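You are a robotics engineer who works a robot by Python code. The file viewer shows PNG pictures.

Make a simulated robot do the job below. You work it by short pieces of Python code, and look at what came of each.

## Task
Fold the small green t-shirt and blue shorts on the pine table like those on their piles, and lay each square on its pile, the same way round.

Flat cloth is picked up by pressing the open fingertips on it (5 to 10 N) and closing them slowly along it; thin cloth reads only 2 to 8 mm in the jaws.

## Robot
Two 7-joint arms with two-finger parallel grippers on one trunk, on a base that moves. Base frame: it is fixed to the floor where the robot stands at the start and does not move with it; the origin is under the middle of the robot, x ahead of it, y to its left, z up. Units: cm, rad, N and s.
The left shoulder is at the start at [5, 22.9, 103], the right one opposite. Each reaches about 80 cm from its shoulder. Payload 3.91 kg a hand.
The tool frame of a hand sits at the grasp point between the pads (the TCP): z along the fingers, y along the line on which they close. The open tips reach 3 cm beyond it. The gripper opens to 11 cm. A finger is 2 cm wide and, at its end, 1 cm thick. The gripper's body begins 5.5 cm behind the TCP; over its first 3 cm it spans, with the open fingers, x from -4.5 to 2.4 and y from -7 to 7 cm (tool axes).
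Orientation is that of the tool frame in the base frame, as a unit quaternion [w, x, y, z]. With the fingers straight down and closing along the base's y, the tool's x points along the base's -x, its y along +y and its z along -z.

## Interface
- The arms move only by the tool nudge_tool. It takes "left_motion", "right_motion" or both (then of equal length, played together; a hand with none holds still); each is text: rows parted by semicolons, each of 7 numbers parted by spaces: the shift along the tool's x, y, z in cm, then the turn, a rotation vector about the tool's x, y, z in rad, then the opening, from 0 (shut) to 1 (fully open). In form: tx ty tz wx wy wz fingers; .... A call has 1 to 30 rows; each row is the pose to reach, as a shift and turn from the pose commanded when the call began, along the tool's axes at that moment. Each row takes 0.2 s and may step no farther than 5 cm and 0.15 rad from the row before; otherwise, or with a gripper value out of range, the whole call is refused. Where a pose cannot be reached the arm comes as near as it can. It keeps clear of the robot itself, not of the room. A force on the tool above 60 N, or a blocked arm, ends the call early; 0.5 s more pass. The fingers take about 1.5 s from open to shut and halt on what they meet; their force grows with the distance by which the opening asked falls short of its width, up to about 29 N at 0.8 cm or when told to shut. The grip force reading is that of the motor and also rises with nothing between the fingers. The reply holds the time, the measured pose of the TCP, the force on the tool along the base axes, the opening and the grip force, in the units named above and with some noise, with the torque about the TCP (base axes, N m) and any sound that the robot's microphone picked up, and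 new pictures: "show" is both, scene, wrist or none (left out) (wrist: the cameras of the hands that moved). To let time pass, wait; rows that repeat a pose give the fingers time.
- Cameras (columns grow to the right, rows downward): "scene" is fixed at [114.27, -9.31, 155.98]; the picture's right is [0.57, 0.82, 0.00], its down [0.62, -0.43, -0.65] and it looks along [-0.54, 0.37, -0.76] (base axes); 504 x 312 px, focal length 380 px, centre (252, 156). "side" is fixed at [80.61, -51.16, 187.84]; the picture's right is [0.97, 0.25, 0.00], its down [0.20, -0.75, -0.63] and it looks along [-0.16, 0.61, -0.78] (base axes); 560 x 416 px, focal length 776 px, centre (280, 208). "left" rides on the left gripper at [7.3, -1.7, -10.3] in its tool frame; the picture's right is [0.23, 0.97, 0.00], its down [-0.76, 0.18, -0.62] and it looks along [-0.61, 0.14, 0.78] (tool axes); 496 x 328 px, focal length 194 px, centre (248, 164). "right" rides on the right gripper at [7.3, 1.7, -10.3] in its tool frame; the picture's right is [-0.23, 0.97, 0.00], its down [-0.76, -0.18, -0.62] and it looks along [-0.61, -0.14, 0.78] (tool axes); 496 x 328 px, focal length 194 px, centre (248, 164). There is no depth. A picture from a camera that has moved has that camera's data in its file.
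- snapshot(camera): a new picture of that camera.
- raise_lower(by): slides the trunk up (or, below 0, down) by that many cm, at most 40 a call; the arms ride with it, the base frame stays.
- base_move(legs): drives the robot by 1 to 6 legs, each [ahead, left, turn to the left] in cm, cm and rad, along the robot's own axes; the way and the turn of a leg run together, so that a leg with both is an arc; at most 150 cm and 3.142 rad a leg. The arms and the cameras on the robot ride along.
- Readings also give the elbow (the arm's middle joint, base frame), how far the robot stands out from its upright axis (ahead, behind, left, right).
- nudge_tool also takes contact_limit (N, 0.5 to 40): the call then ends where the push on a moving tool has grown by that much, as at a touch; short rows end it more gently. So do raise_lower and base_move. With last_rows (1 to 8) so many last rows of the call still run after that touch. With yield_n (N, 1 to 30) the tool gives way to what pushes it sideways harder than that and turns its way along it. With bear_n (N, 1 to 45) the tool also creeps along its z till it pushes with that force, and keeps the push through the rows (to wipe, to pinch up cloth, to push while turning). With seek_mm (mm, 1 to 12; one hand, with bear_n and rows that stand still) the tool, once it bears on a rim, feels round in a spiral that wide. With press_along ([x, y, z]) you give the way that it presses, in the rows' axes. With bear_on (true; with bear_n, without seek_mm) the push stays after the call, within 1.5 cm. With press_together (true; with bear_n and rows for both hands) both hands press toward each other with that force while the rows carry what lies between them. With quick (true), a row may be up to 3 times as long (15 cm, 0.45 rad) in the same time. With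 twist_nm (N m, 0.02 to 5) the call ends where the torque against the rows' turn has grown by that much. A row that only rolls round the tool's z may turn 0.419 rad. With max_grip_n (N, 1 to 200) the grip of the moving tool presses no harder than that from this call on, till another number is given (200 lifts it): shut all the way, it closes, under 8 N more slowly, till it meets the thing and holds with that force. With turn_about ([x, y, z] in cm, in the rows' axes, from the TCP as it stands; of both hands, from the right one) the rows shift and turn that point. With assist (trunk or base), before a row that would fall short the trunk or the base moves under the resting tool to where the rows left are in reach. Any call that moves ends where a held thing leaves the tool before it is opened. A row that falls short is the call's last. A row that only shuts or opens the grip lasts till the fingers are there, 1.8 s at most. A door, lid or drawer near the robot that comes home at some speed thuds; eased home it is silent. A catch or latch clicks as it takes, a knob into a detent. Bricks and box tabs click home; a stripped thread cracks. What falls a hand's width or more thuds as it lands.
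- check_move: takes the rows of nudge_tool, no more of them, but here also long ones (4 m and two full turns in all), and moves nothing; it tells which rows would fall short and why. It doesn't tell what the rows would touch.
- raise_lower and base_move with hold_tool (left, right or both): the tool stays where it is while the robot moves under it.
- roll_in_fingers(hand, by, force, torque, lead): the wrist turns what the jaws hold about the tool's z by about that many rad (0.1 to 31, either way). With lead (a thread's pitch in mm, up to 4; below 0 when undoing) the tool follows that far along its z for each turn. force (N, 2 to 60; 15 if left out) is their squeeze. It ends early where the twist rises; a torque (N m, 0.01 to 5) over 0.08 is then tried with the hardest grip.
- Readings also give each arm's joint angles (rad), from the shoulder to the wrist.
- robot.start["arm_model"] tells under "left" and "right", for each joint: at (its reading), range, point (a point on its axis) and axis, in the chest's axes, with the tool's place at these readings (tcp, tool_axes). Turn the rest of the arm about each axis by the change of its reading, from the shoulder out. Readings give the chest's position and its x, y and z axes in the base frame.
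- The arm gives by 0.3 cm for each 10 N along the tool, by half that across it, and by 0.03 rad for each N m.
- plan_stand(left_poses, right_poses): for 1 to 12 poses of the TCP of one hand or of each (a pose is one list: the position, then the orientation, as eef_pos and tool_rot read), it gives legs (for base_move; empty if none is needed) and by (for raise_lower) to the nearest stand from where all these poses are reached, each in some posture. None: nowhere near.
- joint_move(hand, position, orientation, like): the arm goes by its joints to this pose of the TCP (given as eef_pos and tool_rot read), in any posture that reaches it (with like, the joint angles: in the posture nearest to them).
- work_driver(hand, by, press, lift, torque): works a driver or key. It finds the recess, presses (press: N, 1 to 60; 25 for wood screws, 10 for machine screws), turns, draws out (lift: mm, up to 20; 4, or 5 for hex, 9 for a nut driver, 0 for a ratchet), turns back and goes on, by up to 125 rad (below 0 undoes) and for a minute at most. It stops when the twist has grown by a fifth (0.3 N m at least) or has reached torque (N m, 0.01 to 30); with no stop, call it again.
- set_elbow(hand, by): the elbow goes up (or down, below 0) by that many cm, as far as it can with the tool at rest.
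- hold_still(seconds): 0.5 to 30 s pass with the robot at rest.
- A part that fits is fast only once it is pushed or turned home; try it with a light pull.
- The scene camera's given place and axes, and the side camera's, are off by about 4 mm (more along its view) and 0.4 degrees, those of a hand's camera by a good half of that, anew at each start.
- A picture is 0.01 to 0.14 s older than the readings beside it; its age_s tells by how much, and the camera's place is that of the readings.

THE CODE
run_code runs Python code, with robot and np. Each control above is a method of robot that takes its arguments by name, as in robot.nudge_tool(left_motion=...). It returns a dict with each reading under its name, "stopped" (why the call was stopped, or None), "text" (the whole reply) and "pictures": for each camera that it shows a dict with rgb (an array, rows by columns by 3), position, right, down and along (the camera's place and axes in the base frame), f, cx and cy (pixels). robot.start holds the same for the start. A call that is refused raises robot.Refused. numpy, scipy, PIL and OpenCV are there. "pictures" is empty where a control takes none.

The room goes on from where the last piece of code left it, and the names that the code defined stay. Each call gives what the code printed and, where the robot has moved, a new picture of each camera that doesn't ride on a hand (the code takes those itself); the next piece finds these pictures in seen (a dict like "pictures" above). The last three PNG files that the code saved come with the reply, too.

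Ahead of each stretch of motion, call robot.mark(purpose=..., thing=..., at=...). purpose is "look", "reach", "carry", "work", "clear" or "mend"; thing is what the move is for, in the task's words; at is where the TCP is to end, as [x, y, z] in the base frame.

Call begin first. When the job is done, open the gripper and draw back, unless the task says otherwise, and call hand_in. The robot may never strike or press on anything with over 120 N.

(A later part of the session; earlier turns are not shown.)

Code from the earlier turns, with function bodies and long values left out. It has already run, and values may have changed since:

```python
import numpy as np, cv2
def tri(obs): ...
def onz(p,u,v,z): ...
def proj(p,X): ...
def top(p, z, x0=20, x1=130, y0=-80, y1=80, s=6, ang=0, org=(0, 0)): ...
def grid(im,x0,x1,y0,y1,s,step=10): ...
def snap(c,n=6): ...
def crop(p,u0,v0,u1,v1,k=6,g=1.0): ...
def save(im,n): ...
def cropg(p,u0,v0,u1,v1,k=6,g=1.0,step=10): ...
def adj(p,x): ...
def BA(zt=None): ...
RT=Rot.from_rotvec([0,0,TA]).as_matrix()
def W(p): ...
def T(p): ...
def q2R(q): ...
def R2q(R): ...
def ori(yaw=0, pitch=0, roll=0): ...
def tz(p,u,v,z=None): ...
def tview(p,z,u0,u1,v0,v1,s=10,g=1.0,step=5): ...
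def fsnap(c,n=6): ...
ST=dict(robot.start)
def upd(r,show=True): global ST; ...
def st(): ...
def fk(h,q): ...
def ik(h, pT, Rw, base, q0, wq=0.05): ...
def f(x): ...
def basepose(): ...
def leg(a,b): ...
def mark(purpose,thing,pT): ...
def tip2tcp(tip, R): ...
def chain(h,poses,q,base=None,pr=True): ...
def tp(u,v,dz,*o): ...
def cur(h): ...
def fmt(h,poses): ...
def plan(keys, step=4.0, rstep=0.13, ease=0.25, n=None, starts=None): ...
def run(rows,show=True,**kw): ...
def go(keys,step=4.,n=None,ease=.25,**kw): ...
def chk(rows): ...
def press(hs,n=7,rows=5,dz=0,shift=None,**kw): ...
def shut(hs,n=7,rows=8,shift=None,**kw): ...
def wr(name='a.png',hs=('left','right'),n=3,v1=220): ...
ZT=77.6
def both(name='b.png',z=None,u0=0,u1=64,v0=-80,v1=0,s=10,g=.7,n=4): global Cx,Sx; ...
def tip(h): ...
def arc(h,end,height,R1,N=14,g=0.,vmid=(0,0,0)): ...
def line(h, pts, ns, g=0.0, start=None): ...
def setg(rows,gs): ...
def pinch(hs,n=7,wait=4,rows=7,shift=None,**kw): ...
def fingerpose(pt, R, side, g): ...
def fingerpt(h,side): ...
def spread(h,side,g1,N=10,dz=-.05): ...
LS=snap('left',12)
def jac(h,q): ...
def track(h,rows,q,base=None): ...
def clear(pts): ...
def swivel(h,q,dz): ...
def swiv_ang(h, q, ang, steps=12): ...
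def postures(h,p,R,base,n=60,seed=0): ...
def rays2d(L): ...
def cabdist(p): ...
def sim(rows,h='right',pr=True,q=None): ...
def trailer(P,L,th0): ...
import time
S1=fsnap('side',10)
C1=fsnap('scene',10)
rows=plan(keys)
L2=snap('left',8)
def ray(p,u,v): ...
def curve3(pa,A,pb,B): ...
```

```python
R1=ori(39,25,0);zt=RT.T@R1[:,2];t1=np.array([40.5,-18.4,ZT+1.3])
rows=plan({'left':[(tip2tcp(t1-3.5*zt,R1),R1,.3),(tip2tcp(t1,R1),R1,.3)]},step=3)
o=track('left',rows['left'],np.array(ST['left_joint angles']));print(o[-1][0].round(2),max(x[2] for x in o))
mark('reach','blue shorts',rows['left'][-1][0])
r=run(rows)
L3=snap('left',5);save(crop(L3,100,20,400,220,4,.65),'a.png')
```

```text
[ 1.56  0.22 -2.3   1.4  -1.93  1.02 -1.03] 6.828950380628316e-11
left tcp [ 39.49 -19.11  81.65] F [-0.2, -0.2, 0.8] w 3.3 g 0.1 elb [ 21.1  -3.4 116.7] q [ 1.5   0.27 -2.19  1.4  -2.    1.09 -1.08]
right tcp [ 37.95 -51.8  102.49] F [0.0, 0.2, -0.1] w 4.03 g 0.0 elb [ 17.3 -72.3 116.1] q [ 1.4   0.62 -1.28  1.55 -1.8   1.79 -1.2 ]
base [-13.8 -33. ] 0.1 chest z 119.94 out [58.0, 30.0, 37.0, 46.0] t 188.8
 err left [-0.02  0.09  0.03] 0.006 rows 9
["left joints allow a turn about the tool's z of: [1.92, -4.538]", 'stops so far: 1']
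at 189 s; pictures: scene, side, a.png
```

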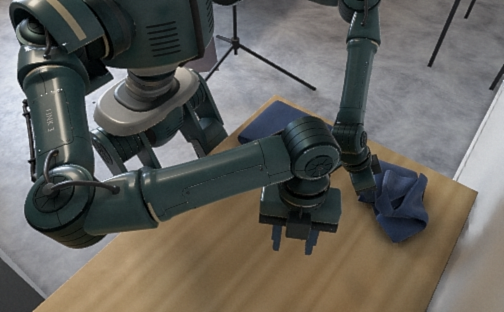

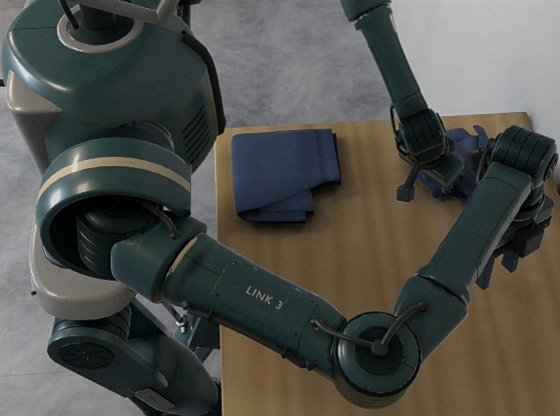

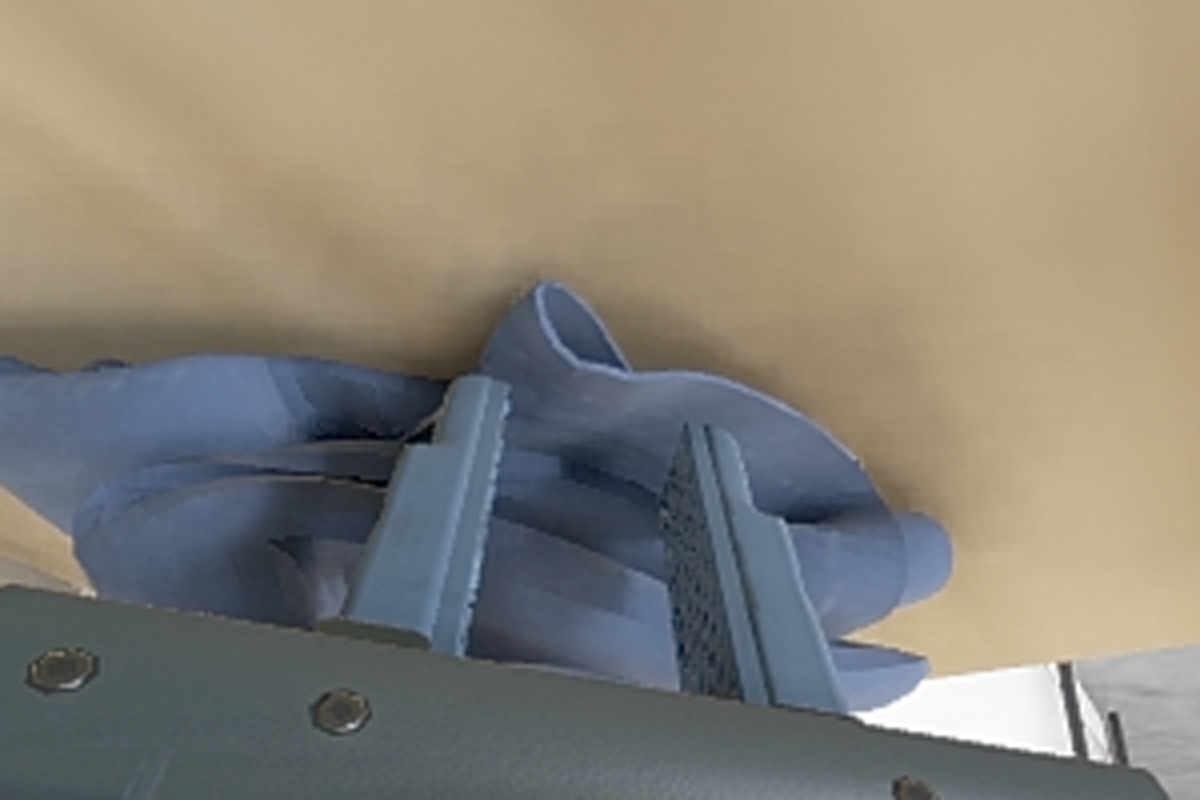

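```python
mark('work','blue shorts',cur('left')[0]-[0,0,.7])
pa=[float(np.sin(np.radians(25))),0,float(np.cos(np.radians(25)))]
r=pinch(['left'],n=7,wait=5,rows=8,press_along=pa)
L3=snap('left',5);save(crop(L3,100,20,400,220,4,.65),'a.png');print(tip('left')-[0,0,ZT])
```

```text
left tcp [ 39.56 -19.18  81.14] F [-0.6, -0.7, 8.4] w 0.36 g 8.9 elb [ 21.1  -3.6 116.3] q [ 1.49  0.26 -2.2   1.38 -2.02  1.09 -1.06]
right tcp [ 37.91 -51.82 102.53] F [0.1, 0.5, -0.3] w 4.03 g 0.0 elb [ 17.3 -72.3 116.1] q [ 1.4   0.62 -1.28  1.55 -1.8   1.79 -1.2 ]
base [-13.8 -33. ] 0.1 chest z 119.94 out [58.0, 30.0, 37.0, 46.0] t 196.5
 err left [ 0.07 -0.08 -0.51] 0.011 rows 13
["left joints allow a turn about the tool's z of: [1.92, -4.538]", 'stops so far: 1']
[ 40.56827935 -18.36403577   0.83471601]
at 197 s; pictures: scene, side, a.png
```

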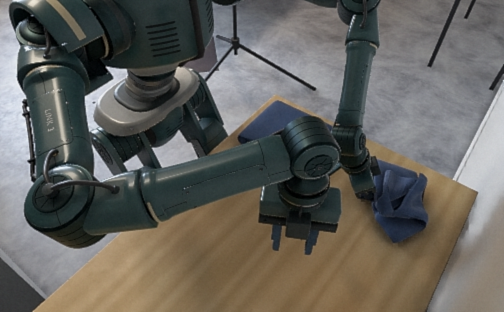

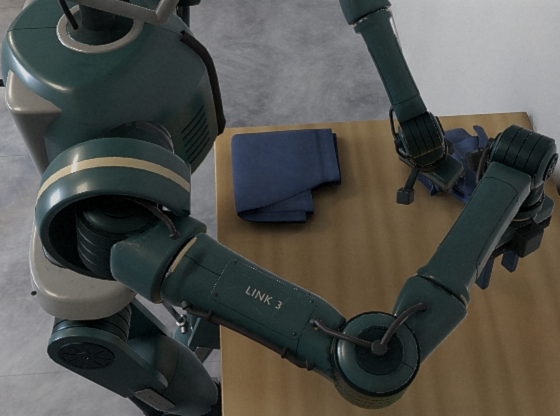

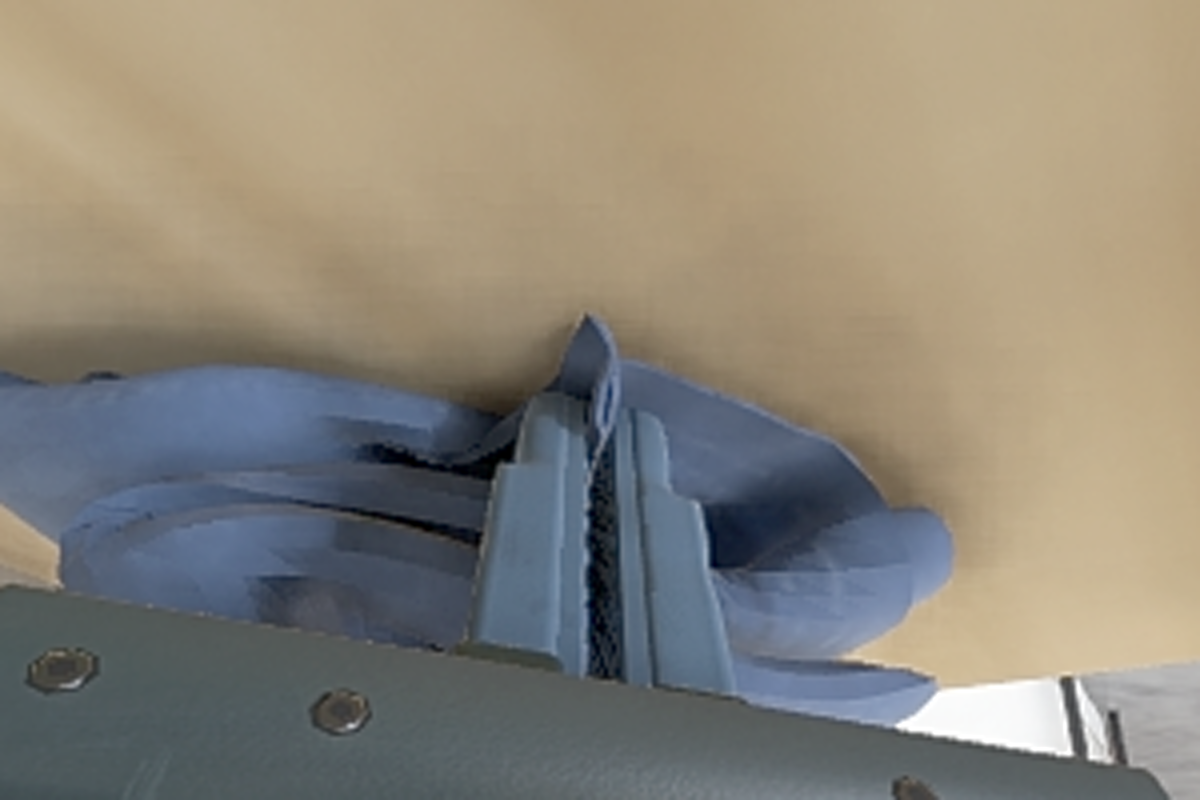

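```python
for P in [(32,-32,50),(32,-32,25),(32,-32,2),(27,-35,50),(27,-35,25),(27,-35,2),(36,-30,25)]:
    X=W(np.array(P)+[0,0,ZT]);print(P,np.round(proj(S1,X)),np.round(proj(C1,X)))
keys={'left':[(*tp(38.5,-21,12,50,18,0),0),(*tp(35,-28,32,80,8,0),0),(*tp(32,-32,50,105,0,0),0)],
      'right':[(*tp(36.5,-54,22,-68,-12,0),.35),(*tp(34,-55,22,-80,-42,0),.35),(*tp(32,-54,23,-90,-70,0),.35)]}
rows=plan(keys,step=3.5)
o,c=sim(rows['right']);print(o[-1][0].round(2),o[-1][1].round(0) if hasattr(o[-1][1],'round') else o[-1][1])
o=track('left',rows['left'],np.array(ST['left_joint angles']));print(o[-1][0].round(2),max(x[2] for x in o),o[-1][1][3])
chk(rows)
```

```text
(32, -32, 50) [450.  13.] [349.  23.]
(32, -32, 25) [422. 151.] [323. 143.]
(32, -32, 2) [404. 242.] [309. 209.]
(27, -35, 50) [414.  30.] [308.  21.]
(27, -35, 25) [392. 168.] [293. 141.]
(27, -35, 2) [377. 258.] [284. 207.]
(36, -30, 25) [446. 140.] [347. 147.]
clear 11.0 row 17 18 elbow [  3. -82. 109.] err 0.0 qmin [ 0.72  0.64 -1.26  1.49 -1.78  1.27 -1.46] qmax [ 1.39  1.07 -0.77  1.56 -0.74  1.79 -1.2 ]
[ 0.72  1.07 -0.77  1.55 -0.74  1.27 -1.46] [[ -9. -49. 120.]
 [ -9. -56. 120.]
 [ -6. -64. 117.]
 [  3. -82. 109.]
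 [ 13. -81. 108.]
 [ 32. -75. 108.]
 [ 32. -70. 106.]]
[ 2.22  0.1  -1.6   1.03 -1.01  1.91 -0.29] 9.418184213905884e-11 [ 15.97275208  -9.05189683 138.58698783]
every row is in reach
at 197 s; pictures: scene, side
```

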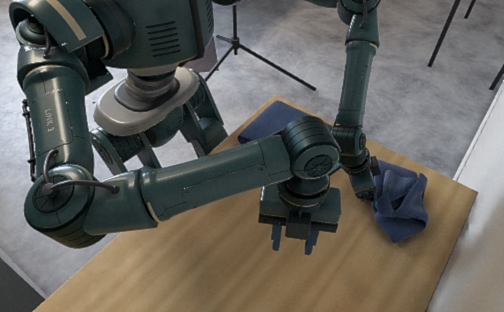

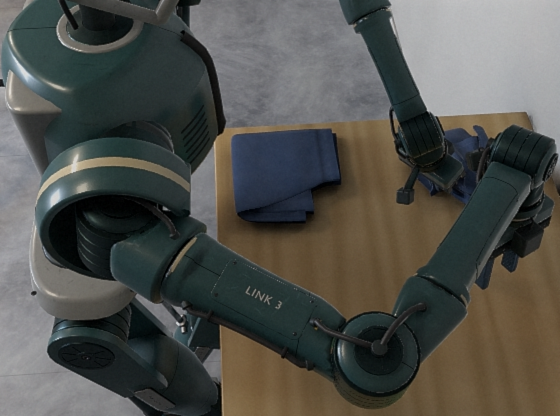

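```python
mark('work','blue shorts',rows['left'][-1][0])
r=run(rows)
S2=fsnap('side',8);C2=fsnap('scene',8);R2=snap('right',5);L4=snap('left',5)
save(np.hstack([cropg(S2,360,0,520,280,4,.55,20),np.pad(cropg(C2,270,0,400,224,5,.55,20),((0,0),(0,0),(0,0)))]),'a.png')
save(np.vstack([crop(R2,0,0,496,220,2,.7),crop(L4,0,0,496,220,2,.7)]),'b.png')
```

```text
left tcp [ 32.22 -31.82 130.3 ] F [0.1, 0.3, -1.1] w 0.33 g 7.8 elb [ 15.4  -9.2 139.1] q [ 2.24  0.1  -1.68  1.02 -0.96  1.88 -0.32]
right tcp [ 32.12 -56.82 101.64] F [-0.6, 0.2, -1.7] w 4.03 g 0.0 elb [  3.1 -82.5 108.8] q [ 0.73  1.07 -0.78  1.54 -0.74  1.27 -1.45]
base [-13.8 -33. ] 0.1 chest z 119.89 out [52.0, 30.0, 31.0, 56.0] t 200.6
 err left [ 0.22  0.18 -0.3 ] 0.008 rows 18
 err right [ 0.12 -0.    0.01] 0.004 rows 18
["left joints allow a turn about the tool's z of: [2.618, -3.665]", "right joints allow a turn about the tool's z of: [4.712, -1.745]", 'stops so far: 1']
at 204 s; pictures: scene, side, a.png, b.png
```

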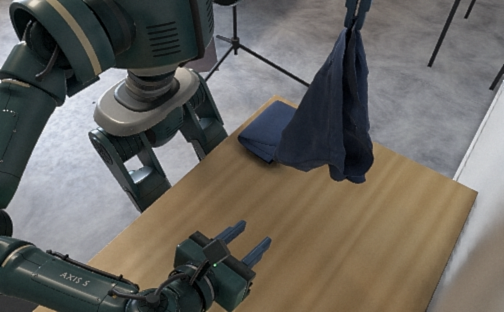

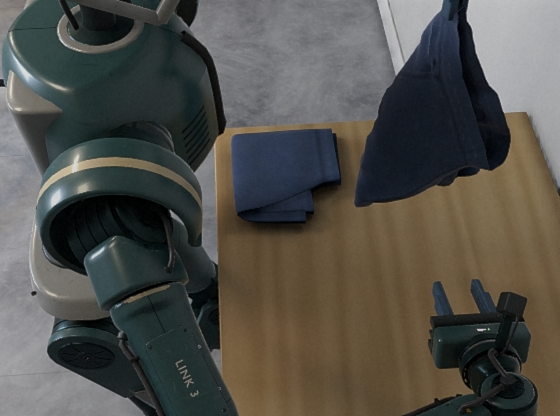

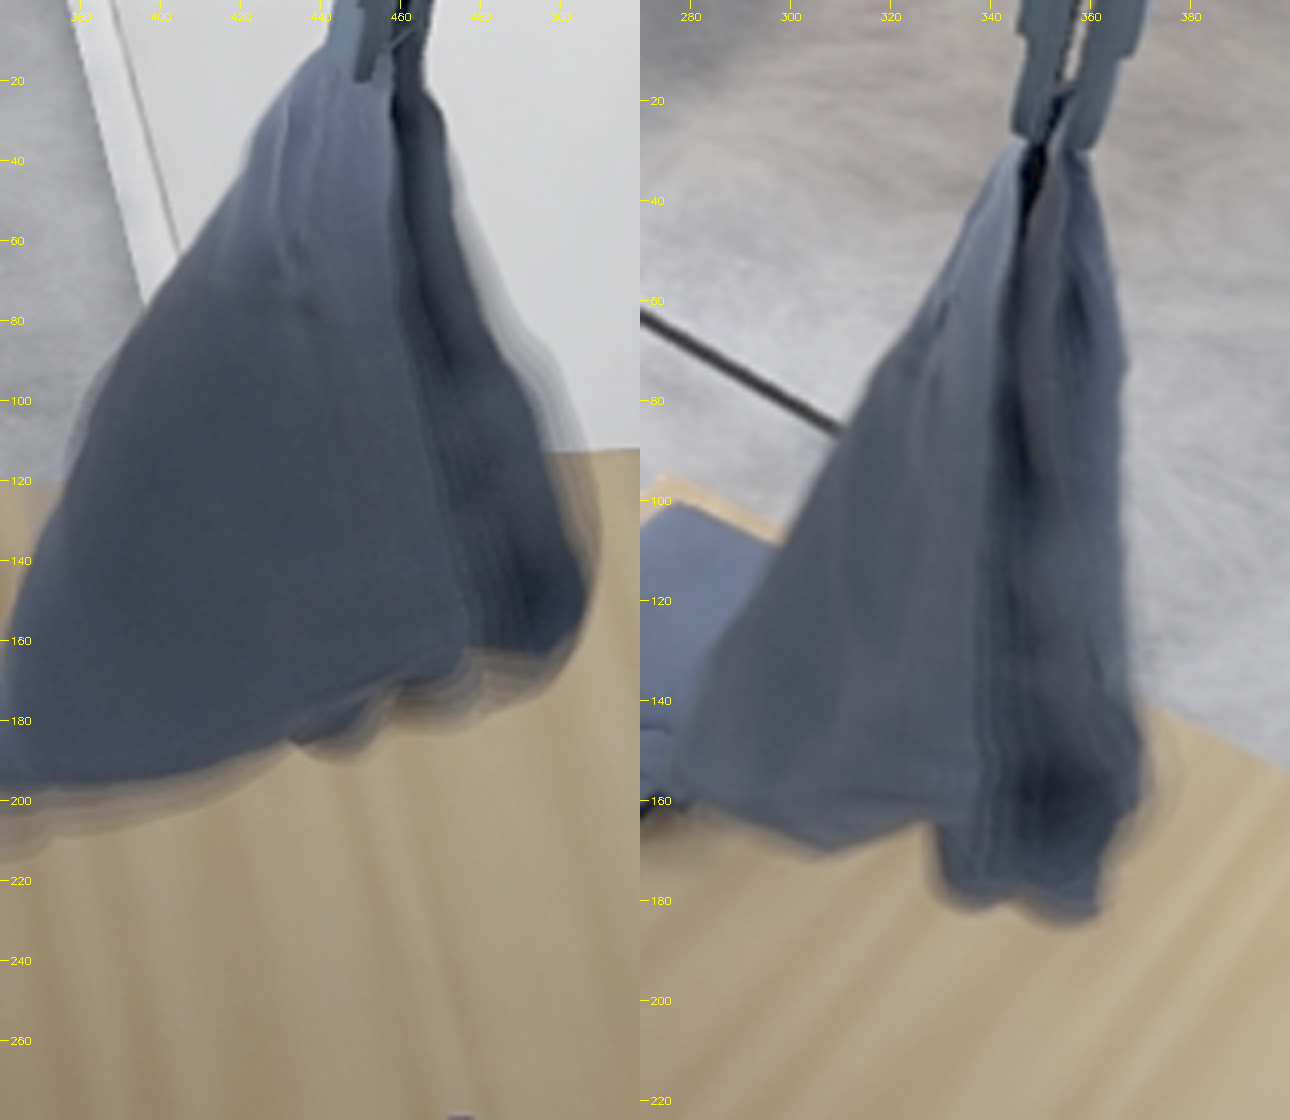

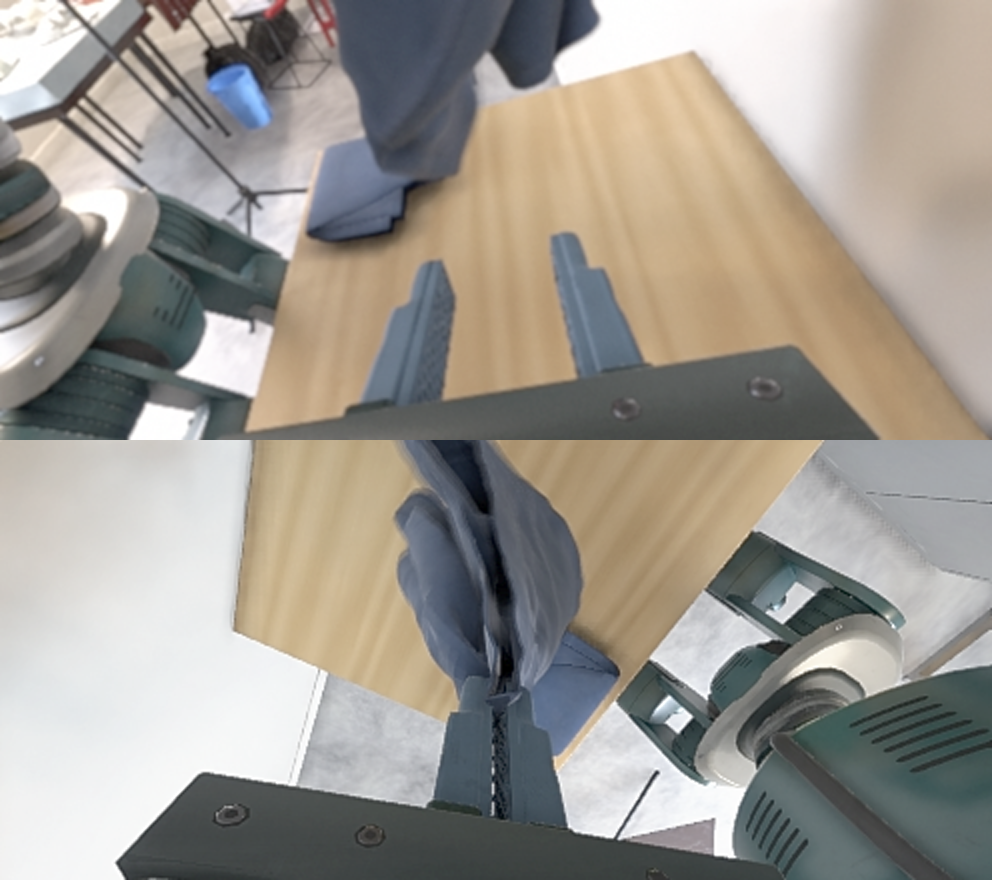

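```python
S2=fsnap('side',4);C2=fsnap('scene',4);R2=snap('right',3);L4=snap('left',3)
save(np.hstack([cropg(S2,345,0,520,224,5,.5,20),cropg(C2,265,0,390,224,5,.5,20)]),'a.png')
save(np.vstack([cropg(R2,140,0,340,110,5,.6,20),cropg(L4,150,0,350,150,5,.6,20)]),'b.png')
```

```text
at 207 s; pictures: a.png, b.png
```

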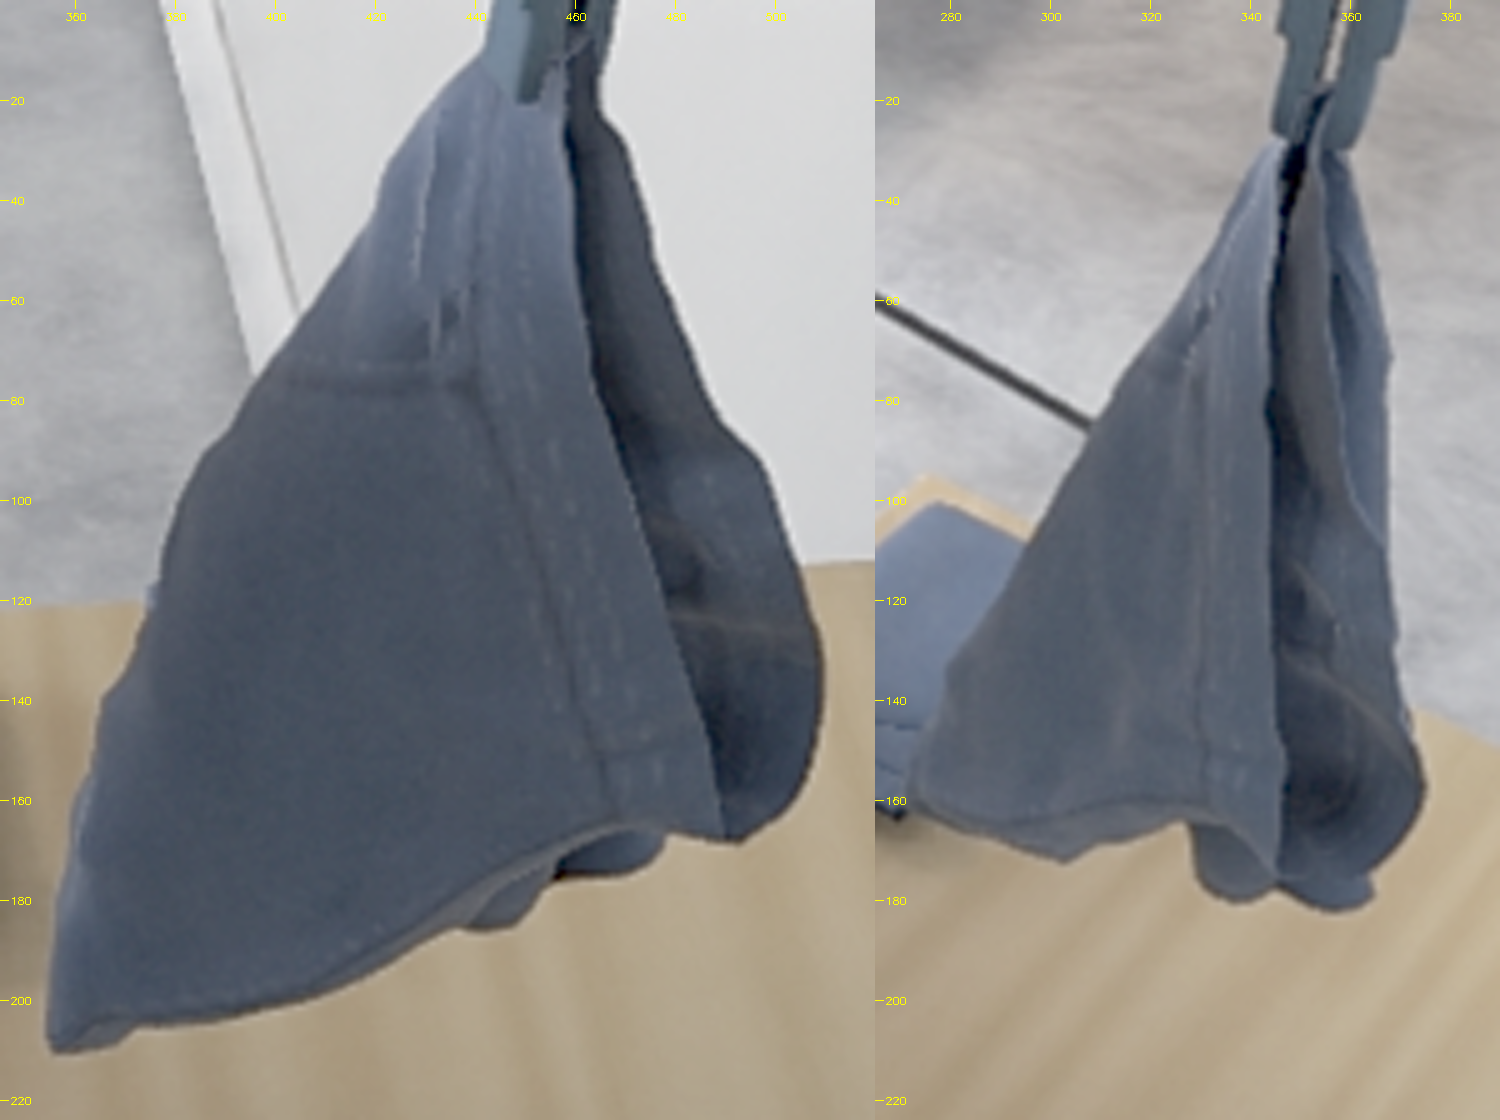

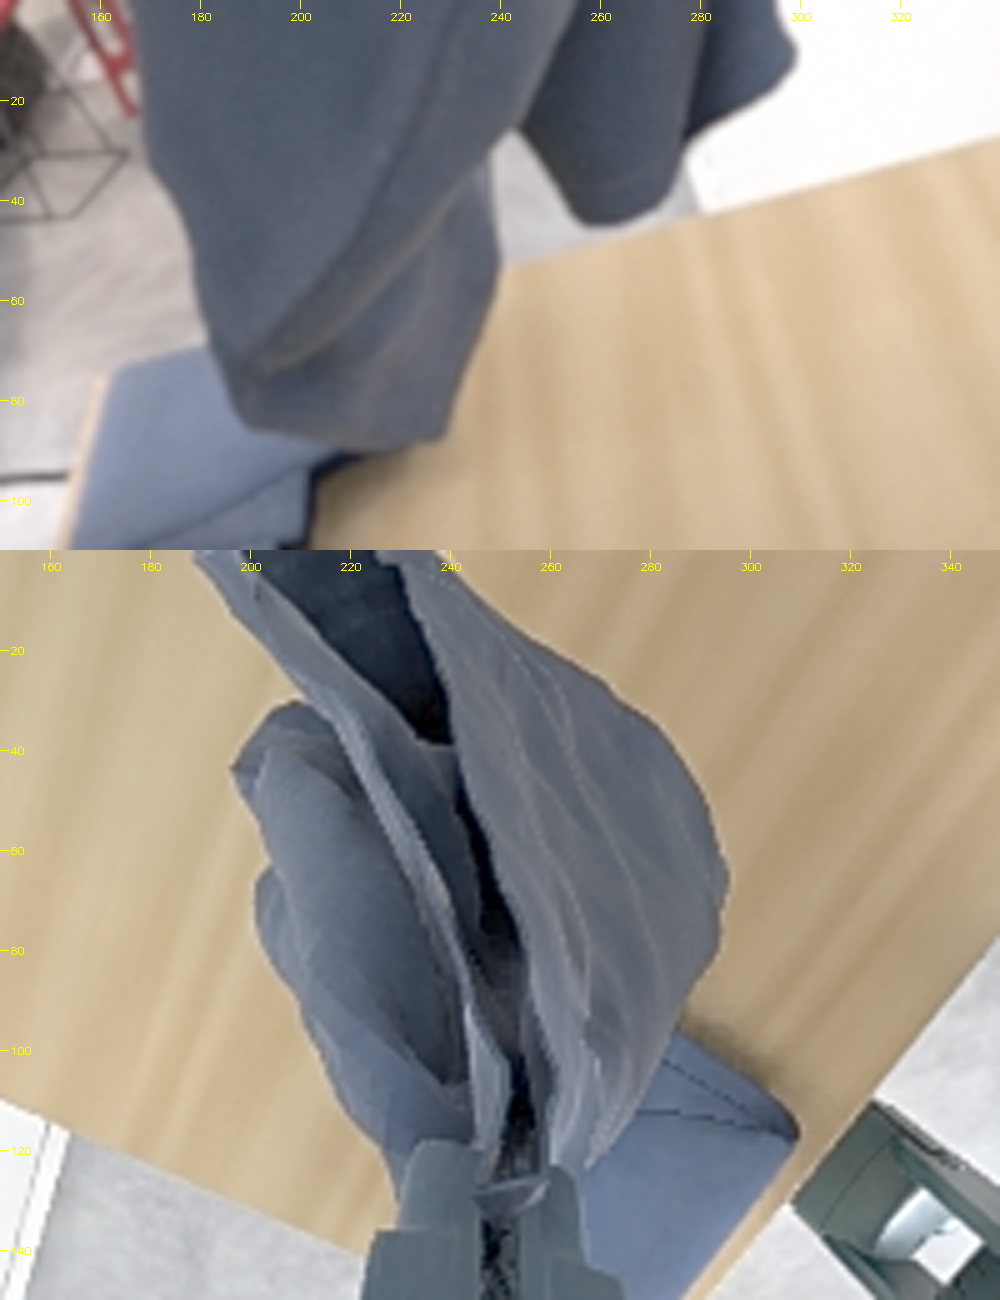

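```python
S2=fsnap('side',2);C2=fsnap('scene',2);S2b=fsnap('side',2)
print(np.abs(S2['rgb'].astype(float)-S2b['rgb'])[100:220,340:520].mean())
save(np.hstack([cropg(S2,440,90,520,190,9,.45,10),cropg(C2,310,110,385,200,10,.45,10)]),'a.png')
f3=lambda o:(lambda x:((T(x[0])-[0,0,ZT]).round(2),x[1]))(tri(o))
print('B',f3([(S2,489,167),(C2,345.5,175)]))
print('band low',f3([(S2,470,163),(C2,330,162)]))
print('mid band low',f3([(S2,440,77),(C2,329,72)]))
print('bulge',f3([(S2,509,138),(C2,374.5,155)]))
print('tip',f3([(S2,356,209),(C2,271,160)]))
```

```text
1.03695987654321
B (array([ 39.83, -38.82,  28.19]), array([0.08, 0.08]))
band low (array([ 36.77, -39.14,  29.66]), array([0.07, 0.07]))
mid band low (array([ 31.45, -34.75,  42.54]), array([0.4, 0.4]))
bulge (array([ 42.51, -36.17,  31.97]), array([0.53, 0.53]))
tip (array([ 22.34, -35.05,  15.9 ]), array([0.06, 0.06]))
at 207 s; pictures: a.png
```

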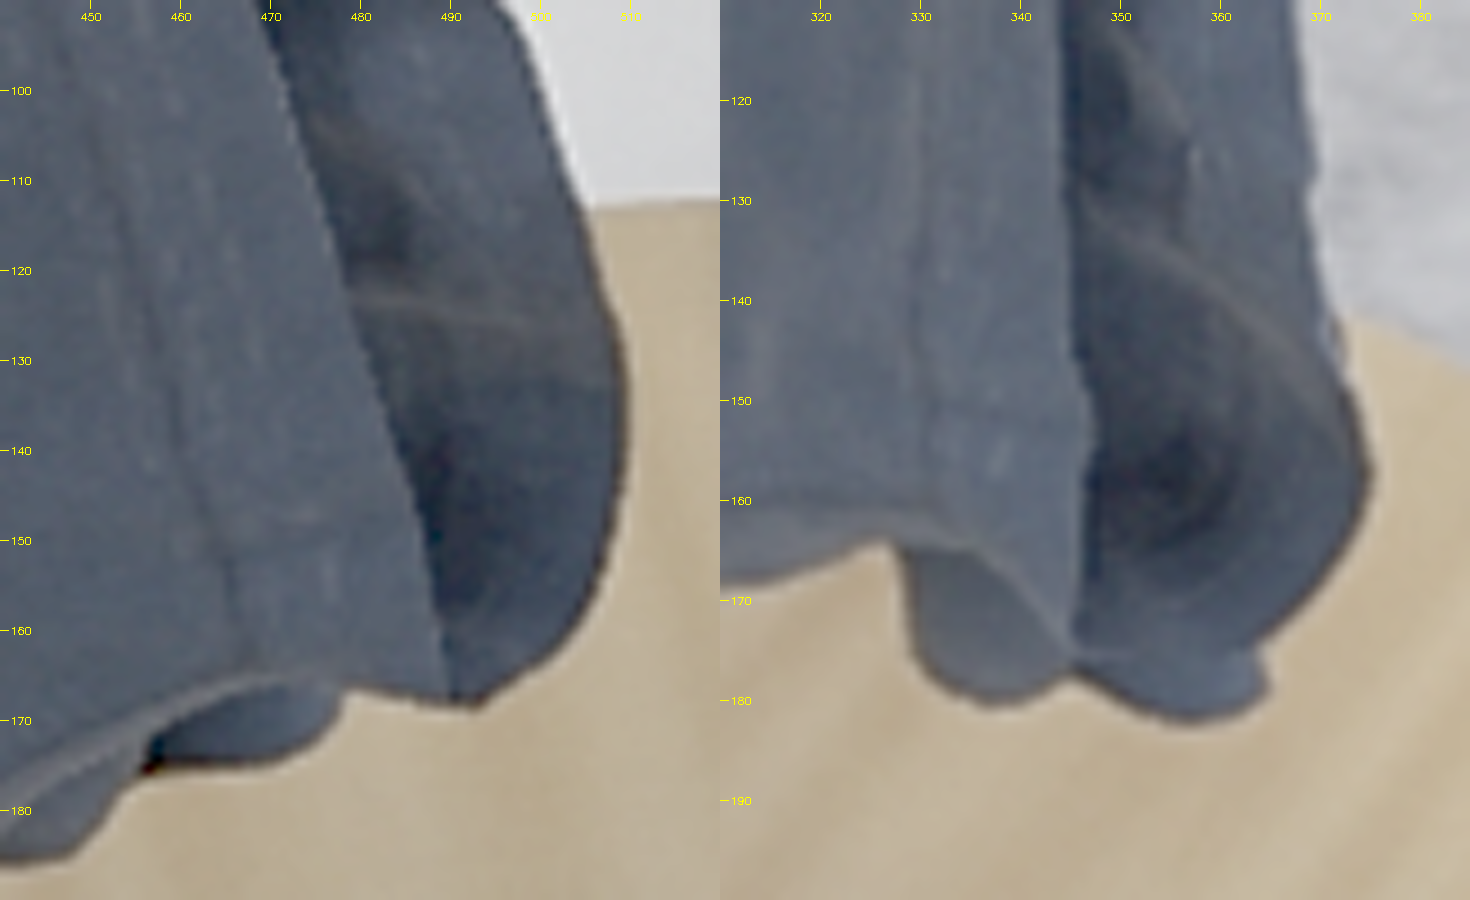

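```python
rows=plan({'left':[(*tp(32,-32,50,65,0,0),0)],'right':[(*tp(35,-50,32.5,-83,-72,0),.75)]},n=12,ease=.45)
sim(rows['right'])
mark('reach','blue shorts',rows['right'][-1][0])
r=run(rows)
for i in range(3):
    a=snap('side',1);time.sleep(.8)
```

```text
clear 11.3 row 0 12 elbow [  3. -82. 109.] err 0.0 qmin [ 0.74  0.89 -0.8   1.43 -0.76  1.28 -1.44] qmax [ 1.01  1.07 -0.78  1.54 -0.74  1.44 -1.26]
left tcp [ 32.07 -32.02 130.58] F [0.4, 0.1, -0.8] w 0.33 g 7.7 elb [ 15.7  -9.4 138.7] q [ 2.22  0.09 -1.62  1.02 -1.    1.91 -1.  ]
right tcp [ 35.27 -52.89 111.03] F [-0.5, 0.0, -1.9] w 8.25 g 0.0 elb [  9.4 -79.1 110.2] q [ 1.01  0.89 -0.79  1.43 -0.76  1.44 -1.25]
base [-13.8 -33. ] 0.1 chest z 119.91 out [56.0, 30.0, 30.0, 53.0] t 209.3
 err left [ 0.07 -0.02 -0.02] 0.006 rows 12
 err right [-0.08 -0.06  0.  ] 0.004 rows 12
["left joints allow a turn about the tool's z of: [1.92, -4.363]", "right joints allow a turn about the tool's z of: [4.887, -1.92]", 'stops so far: 1']
at 210 s; pictures: scene, side
```

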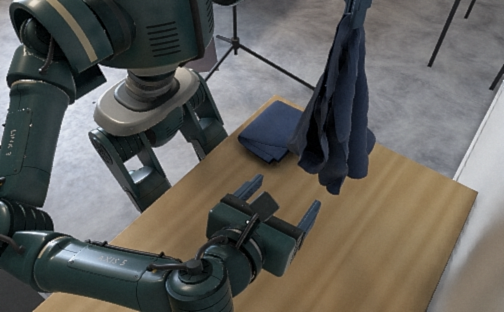

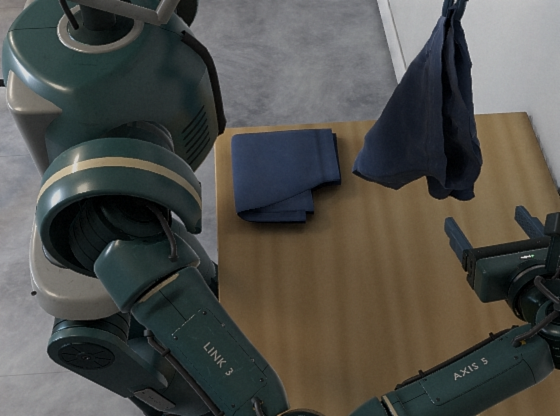

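```python
S2=fsnap('side',2);C2=fsnap('scene',2);R2=snap('right',2)
save(np.hstack([cropg(S2,370,90,500,230,6,.45,10),cropg(C2,250,110,370,230,7,.45,10)]),'a.png')
save(cropg(R2,140,0,380,170,5,.55,20),'b.png')
```

```text
at 210 s; pictures: a.png, b.png
```

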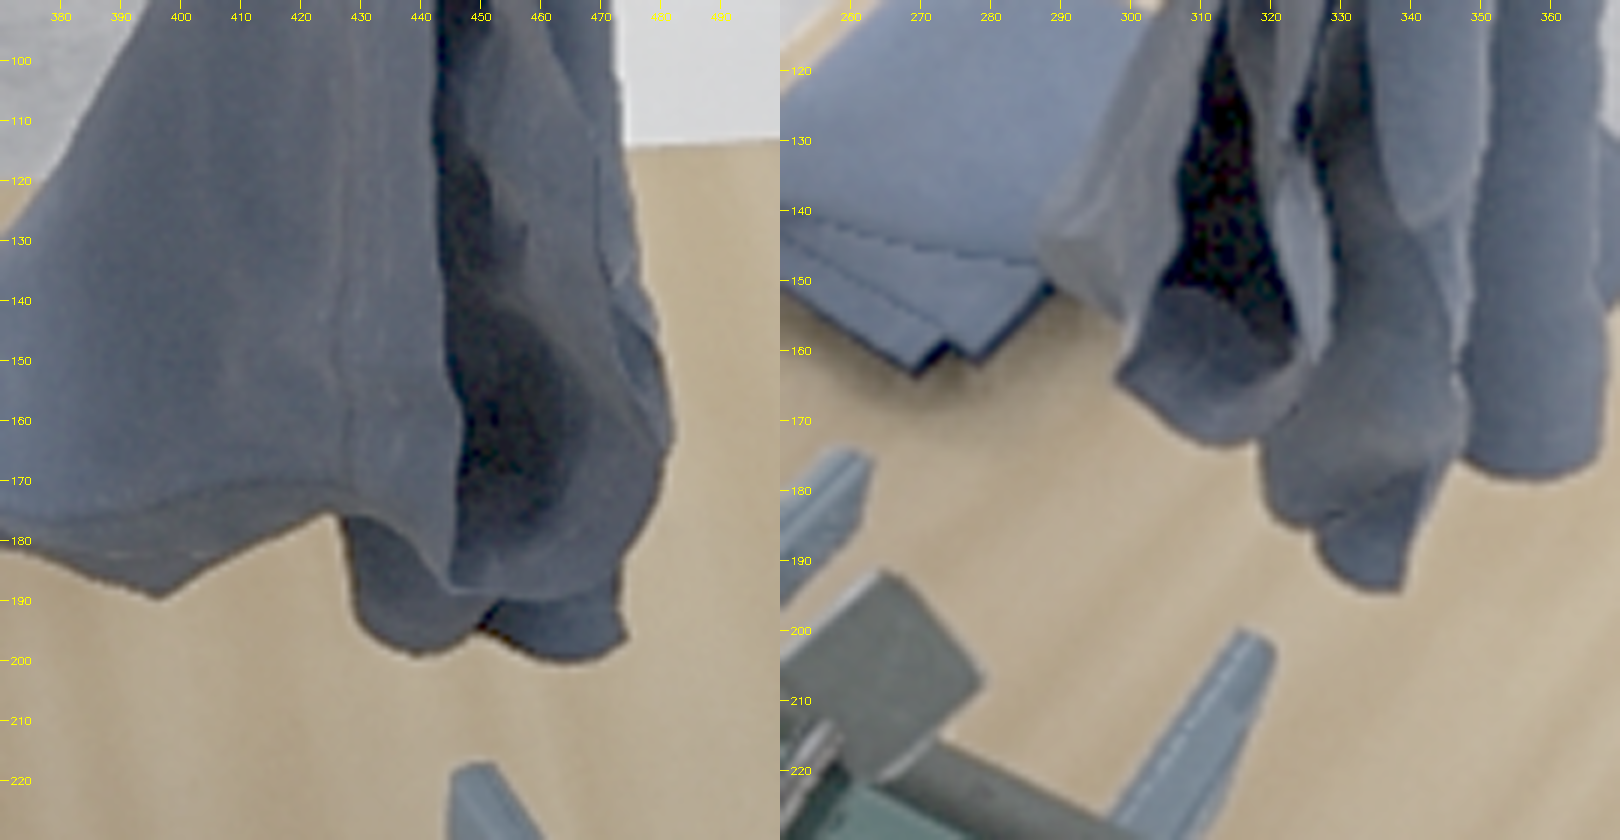

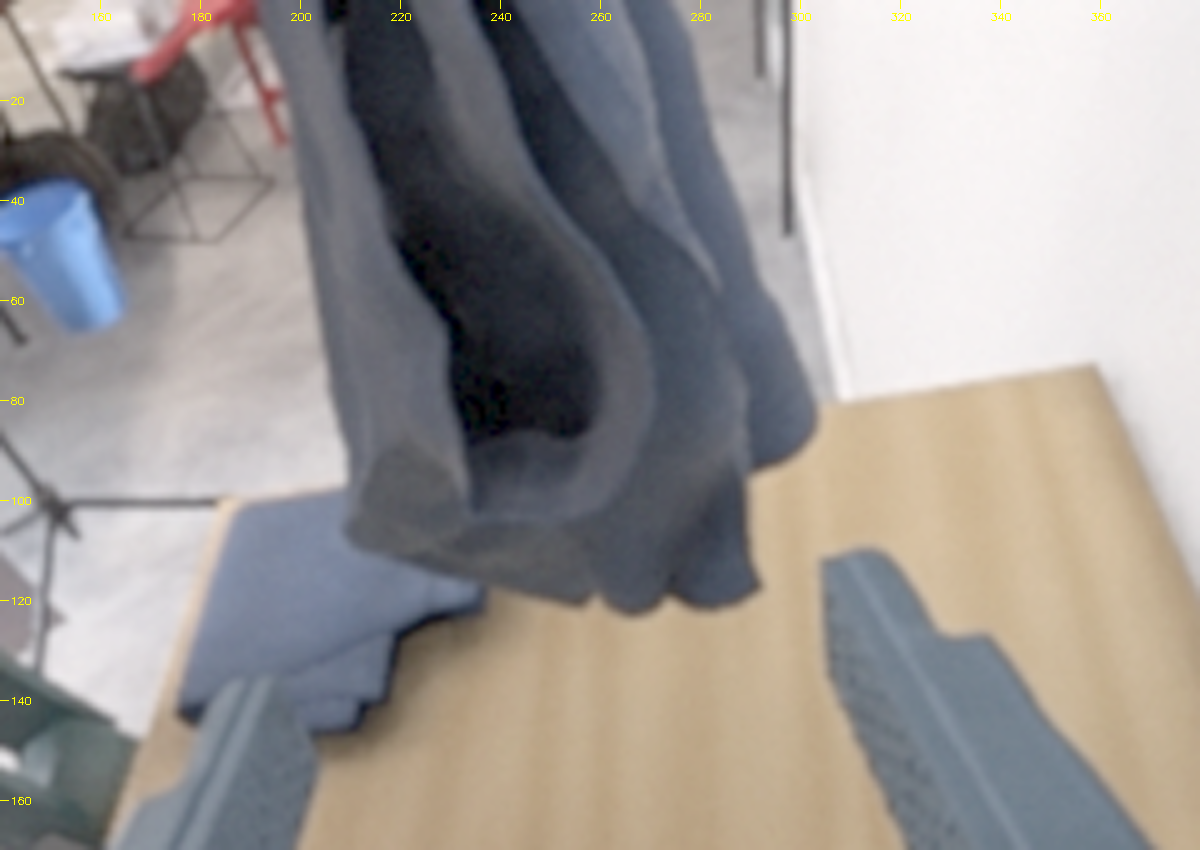

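```python
print('B',f3([(S2,445,187),(C2,298,164),(R2,234,104)]))
print('band low',f3([(S2,428,172),(C2,289,145)]))
print('face1 edge');curve3(R2,[(233,92),(230,78),(229,65),(221,50)],S2,[(445,187),(447,165),(444,150),(443,120),(443,95)])
print('face2 edge');curve3(R2,[(245,104.5),(257,103),(266,93),(270,78),(268,62),(258,48)],S2,[(445,187),(455,189),(467,188),(474,183),(480,172),(482,162),(478,152),(471,135),(469,115)])
print('face2 edge C');curve3(R2,[(245,104.5),(257,103),(266,93),(270,78),(268,62),(258,48)],C2,[(298,164),(306,171),(314,173.5),(321,171),(326,163),(329,150),(327,138),(324,130)])
print(tip('right')-[0,0,ZT])
```

```text
B (array([ 32.51, -42.81,  29.46]), array([0.1 , 0.19, 0.19]))
band low (array([ 30.06, -41.84,  31.59]), array([0.05, 0.05]))
face1 edge
(233, 92) [ 32.52 -42.36  30.74] [0.01 0.01]
(230, 78) [ 32.54 -41.8   32.07] [0. 0.]
(229, 65) [ 32.51 -40.57  32.77] [0. 0.]
(221, 50) [ 32.11 -40.34  34.27] [0.01 0.01]
face2 edge
(245, 104.5) [ 33.84 -43.99  30.22] [0. 0.]
(257, 103) [ 35.09 -43.83  30.06] [0. 0.]
(266, 93) [ 36.15 -43.53  30.88] [0. 0.]
(270, 78) [ 36.72 -43.    32.12] [0. 0.]
(268, 62) [ 36.73 -42.82  33.61] [0. 0.]
(258, 48) [ 36.13 -43.58  35.36] [0. 0.]
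face2 edge C
(245, 104.5) [ 33.52 -42.75  29.18] [0. 0.]
(257, 103) [ 34.94 -43.04  29.4 ] [0.01 0.01]
(266, 93) [ 36.28 -44.64  31.74] [0. 0.]
(270, 78) [ 37.02 -47.06  34.83] [0. 0.]
(268, 62) [ 37.17 -49.02  37.19] [0.01 0.01]
(258, 48) [ 36.84 -49.77  38.43] [0. 0.]
[ 34.91782139 -50.0592539   32.49179088]
at 210 s; pictures: none, as the robot has not moved
```

```python
Rr=ori(-83,-72,0);zt=RT.T@Rr[:,2];t1=np.array([33.1,-40.1,ZT+30.9])
rows=plan({'right':[(tip2tcp(t1-4.5*zt,Rr),Rr,.82),(tip2tcp(t1,Rr),Rr,.82)]},step=2.5)
mark('reach','blue shorts',rows['right'][-1][0])
r=run(rows)
S2=fsnap('side',2);C2=fsnap('scene',2);R2=snap('right',2)
save(np.hstack([cropg(S2,370,90,500,230,6,.45,10),cropg(C2,250,110,370,230,7,.45,10)]),'a.png')
save(cropg(R2,140,20,380,220,5,.55,20),'b.png')
```

```text
left tcp [ 32.06 -32.04 130.59] F [0.1, 0.1, -1.0] w 0.33 g 8.1 elb [ 15.7  -9.4 138.7] q [ 2.22  0.09 -1.62  1.02 -1.    1.91 -1.  ]
right tcp [ 33.45 -42.9  109.5 ] F [-0.5, -0.1, -1.7] w 8.84 g 0.1 elb [ 11.1 -76.8 108.4] q [ 0.99  0.79 -0.88  1.62 -0.86  1.18 -1.14]
base [-13.8 -33. ] 0.1 chest z 119.9 out [55.0, 30.0, 30.0, 51.0] t 211.4
 err right [0.   0.03 0.07] 0.008 rows 5
["right joints allow a turn about the tool's z of: [5.061, -1.92]", 'stops so far: 1']
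at 211 s; pictures: scene, side, a.png, b.png
```

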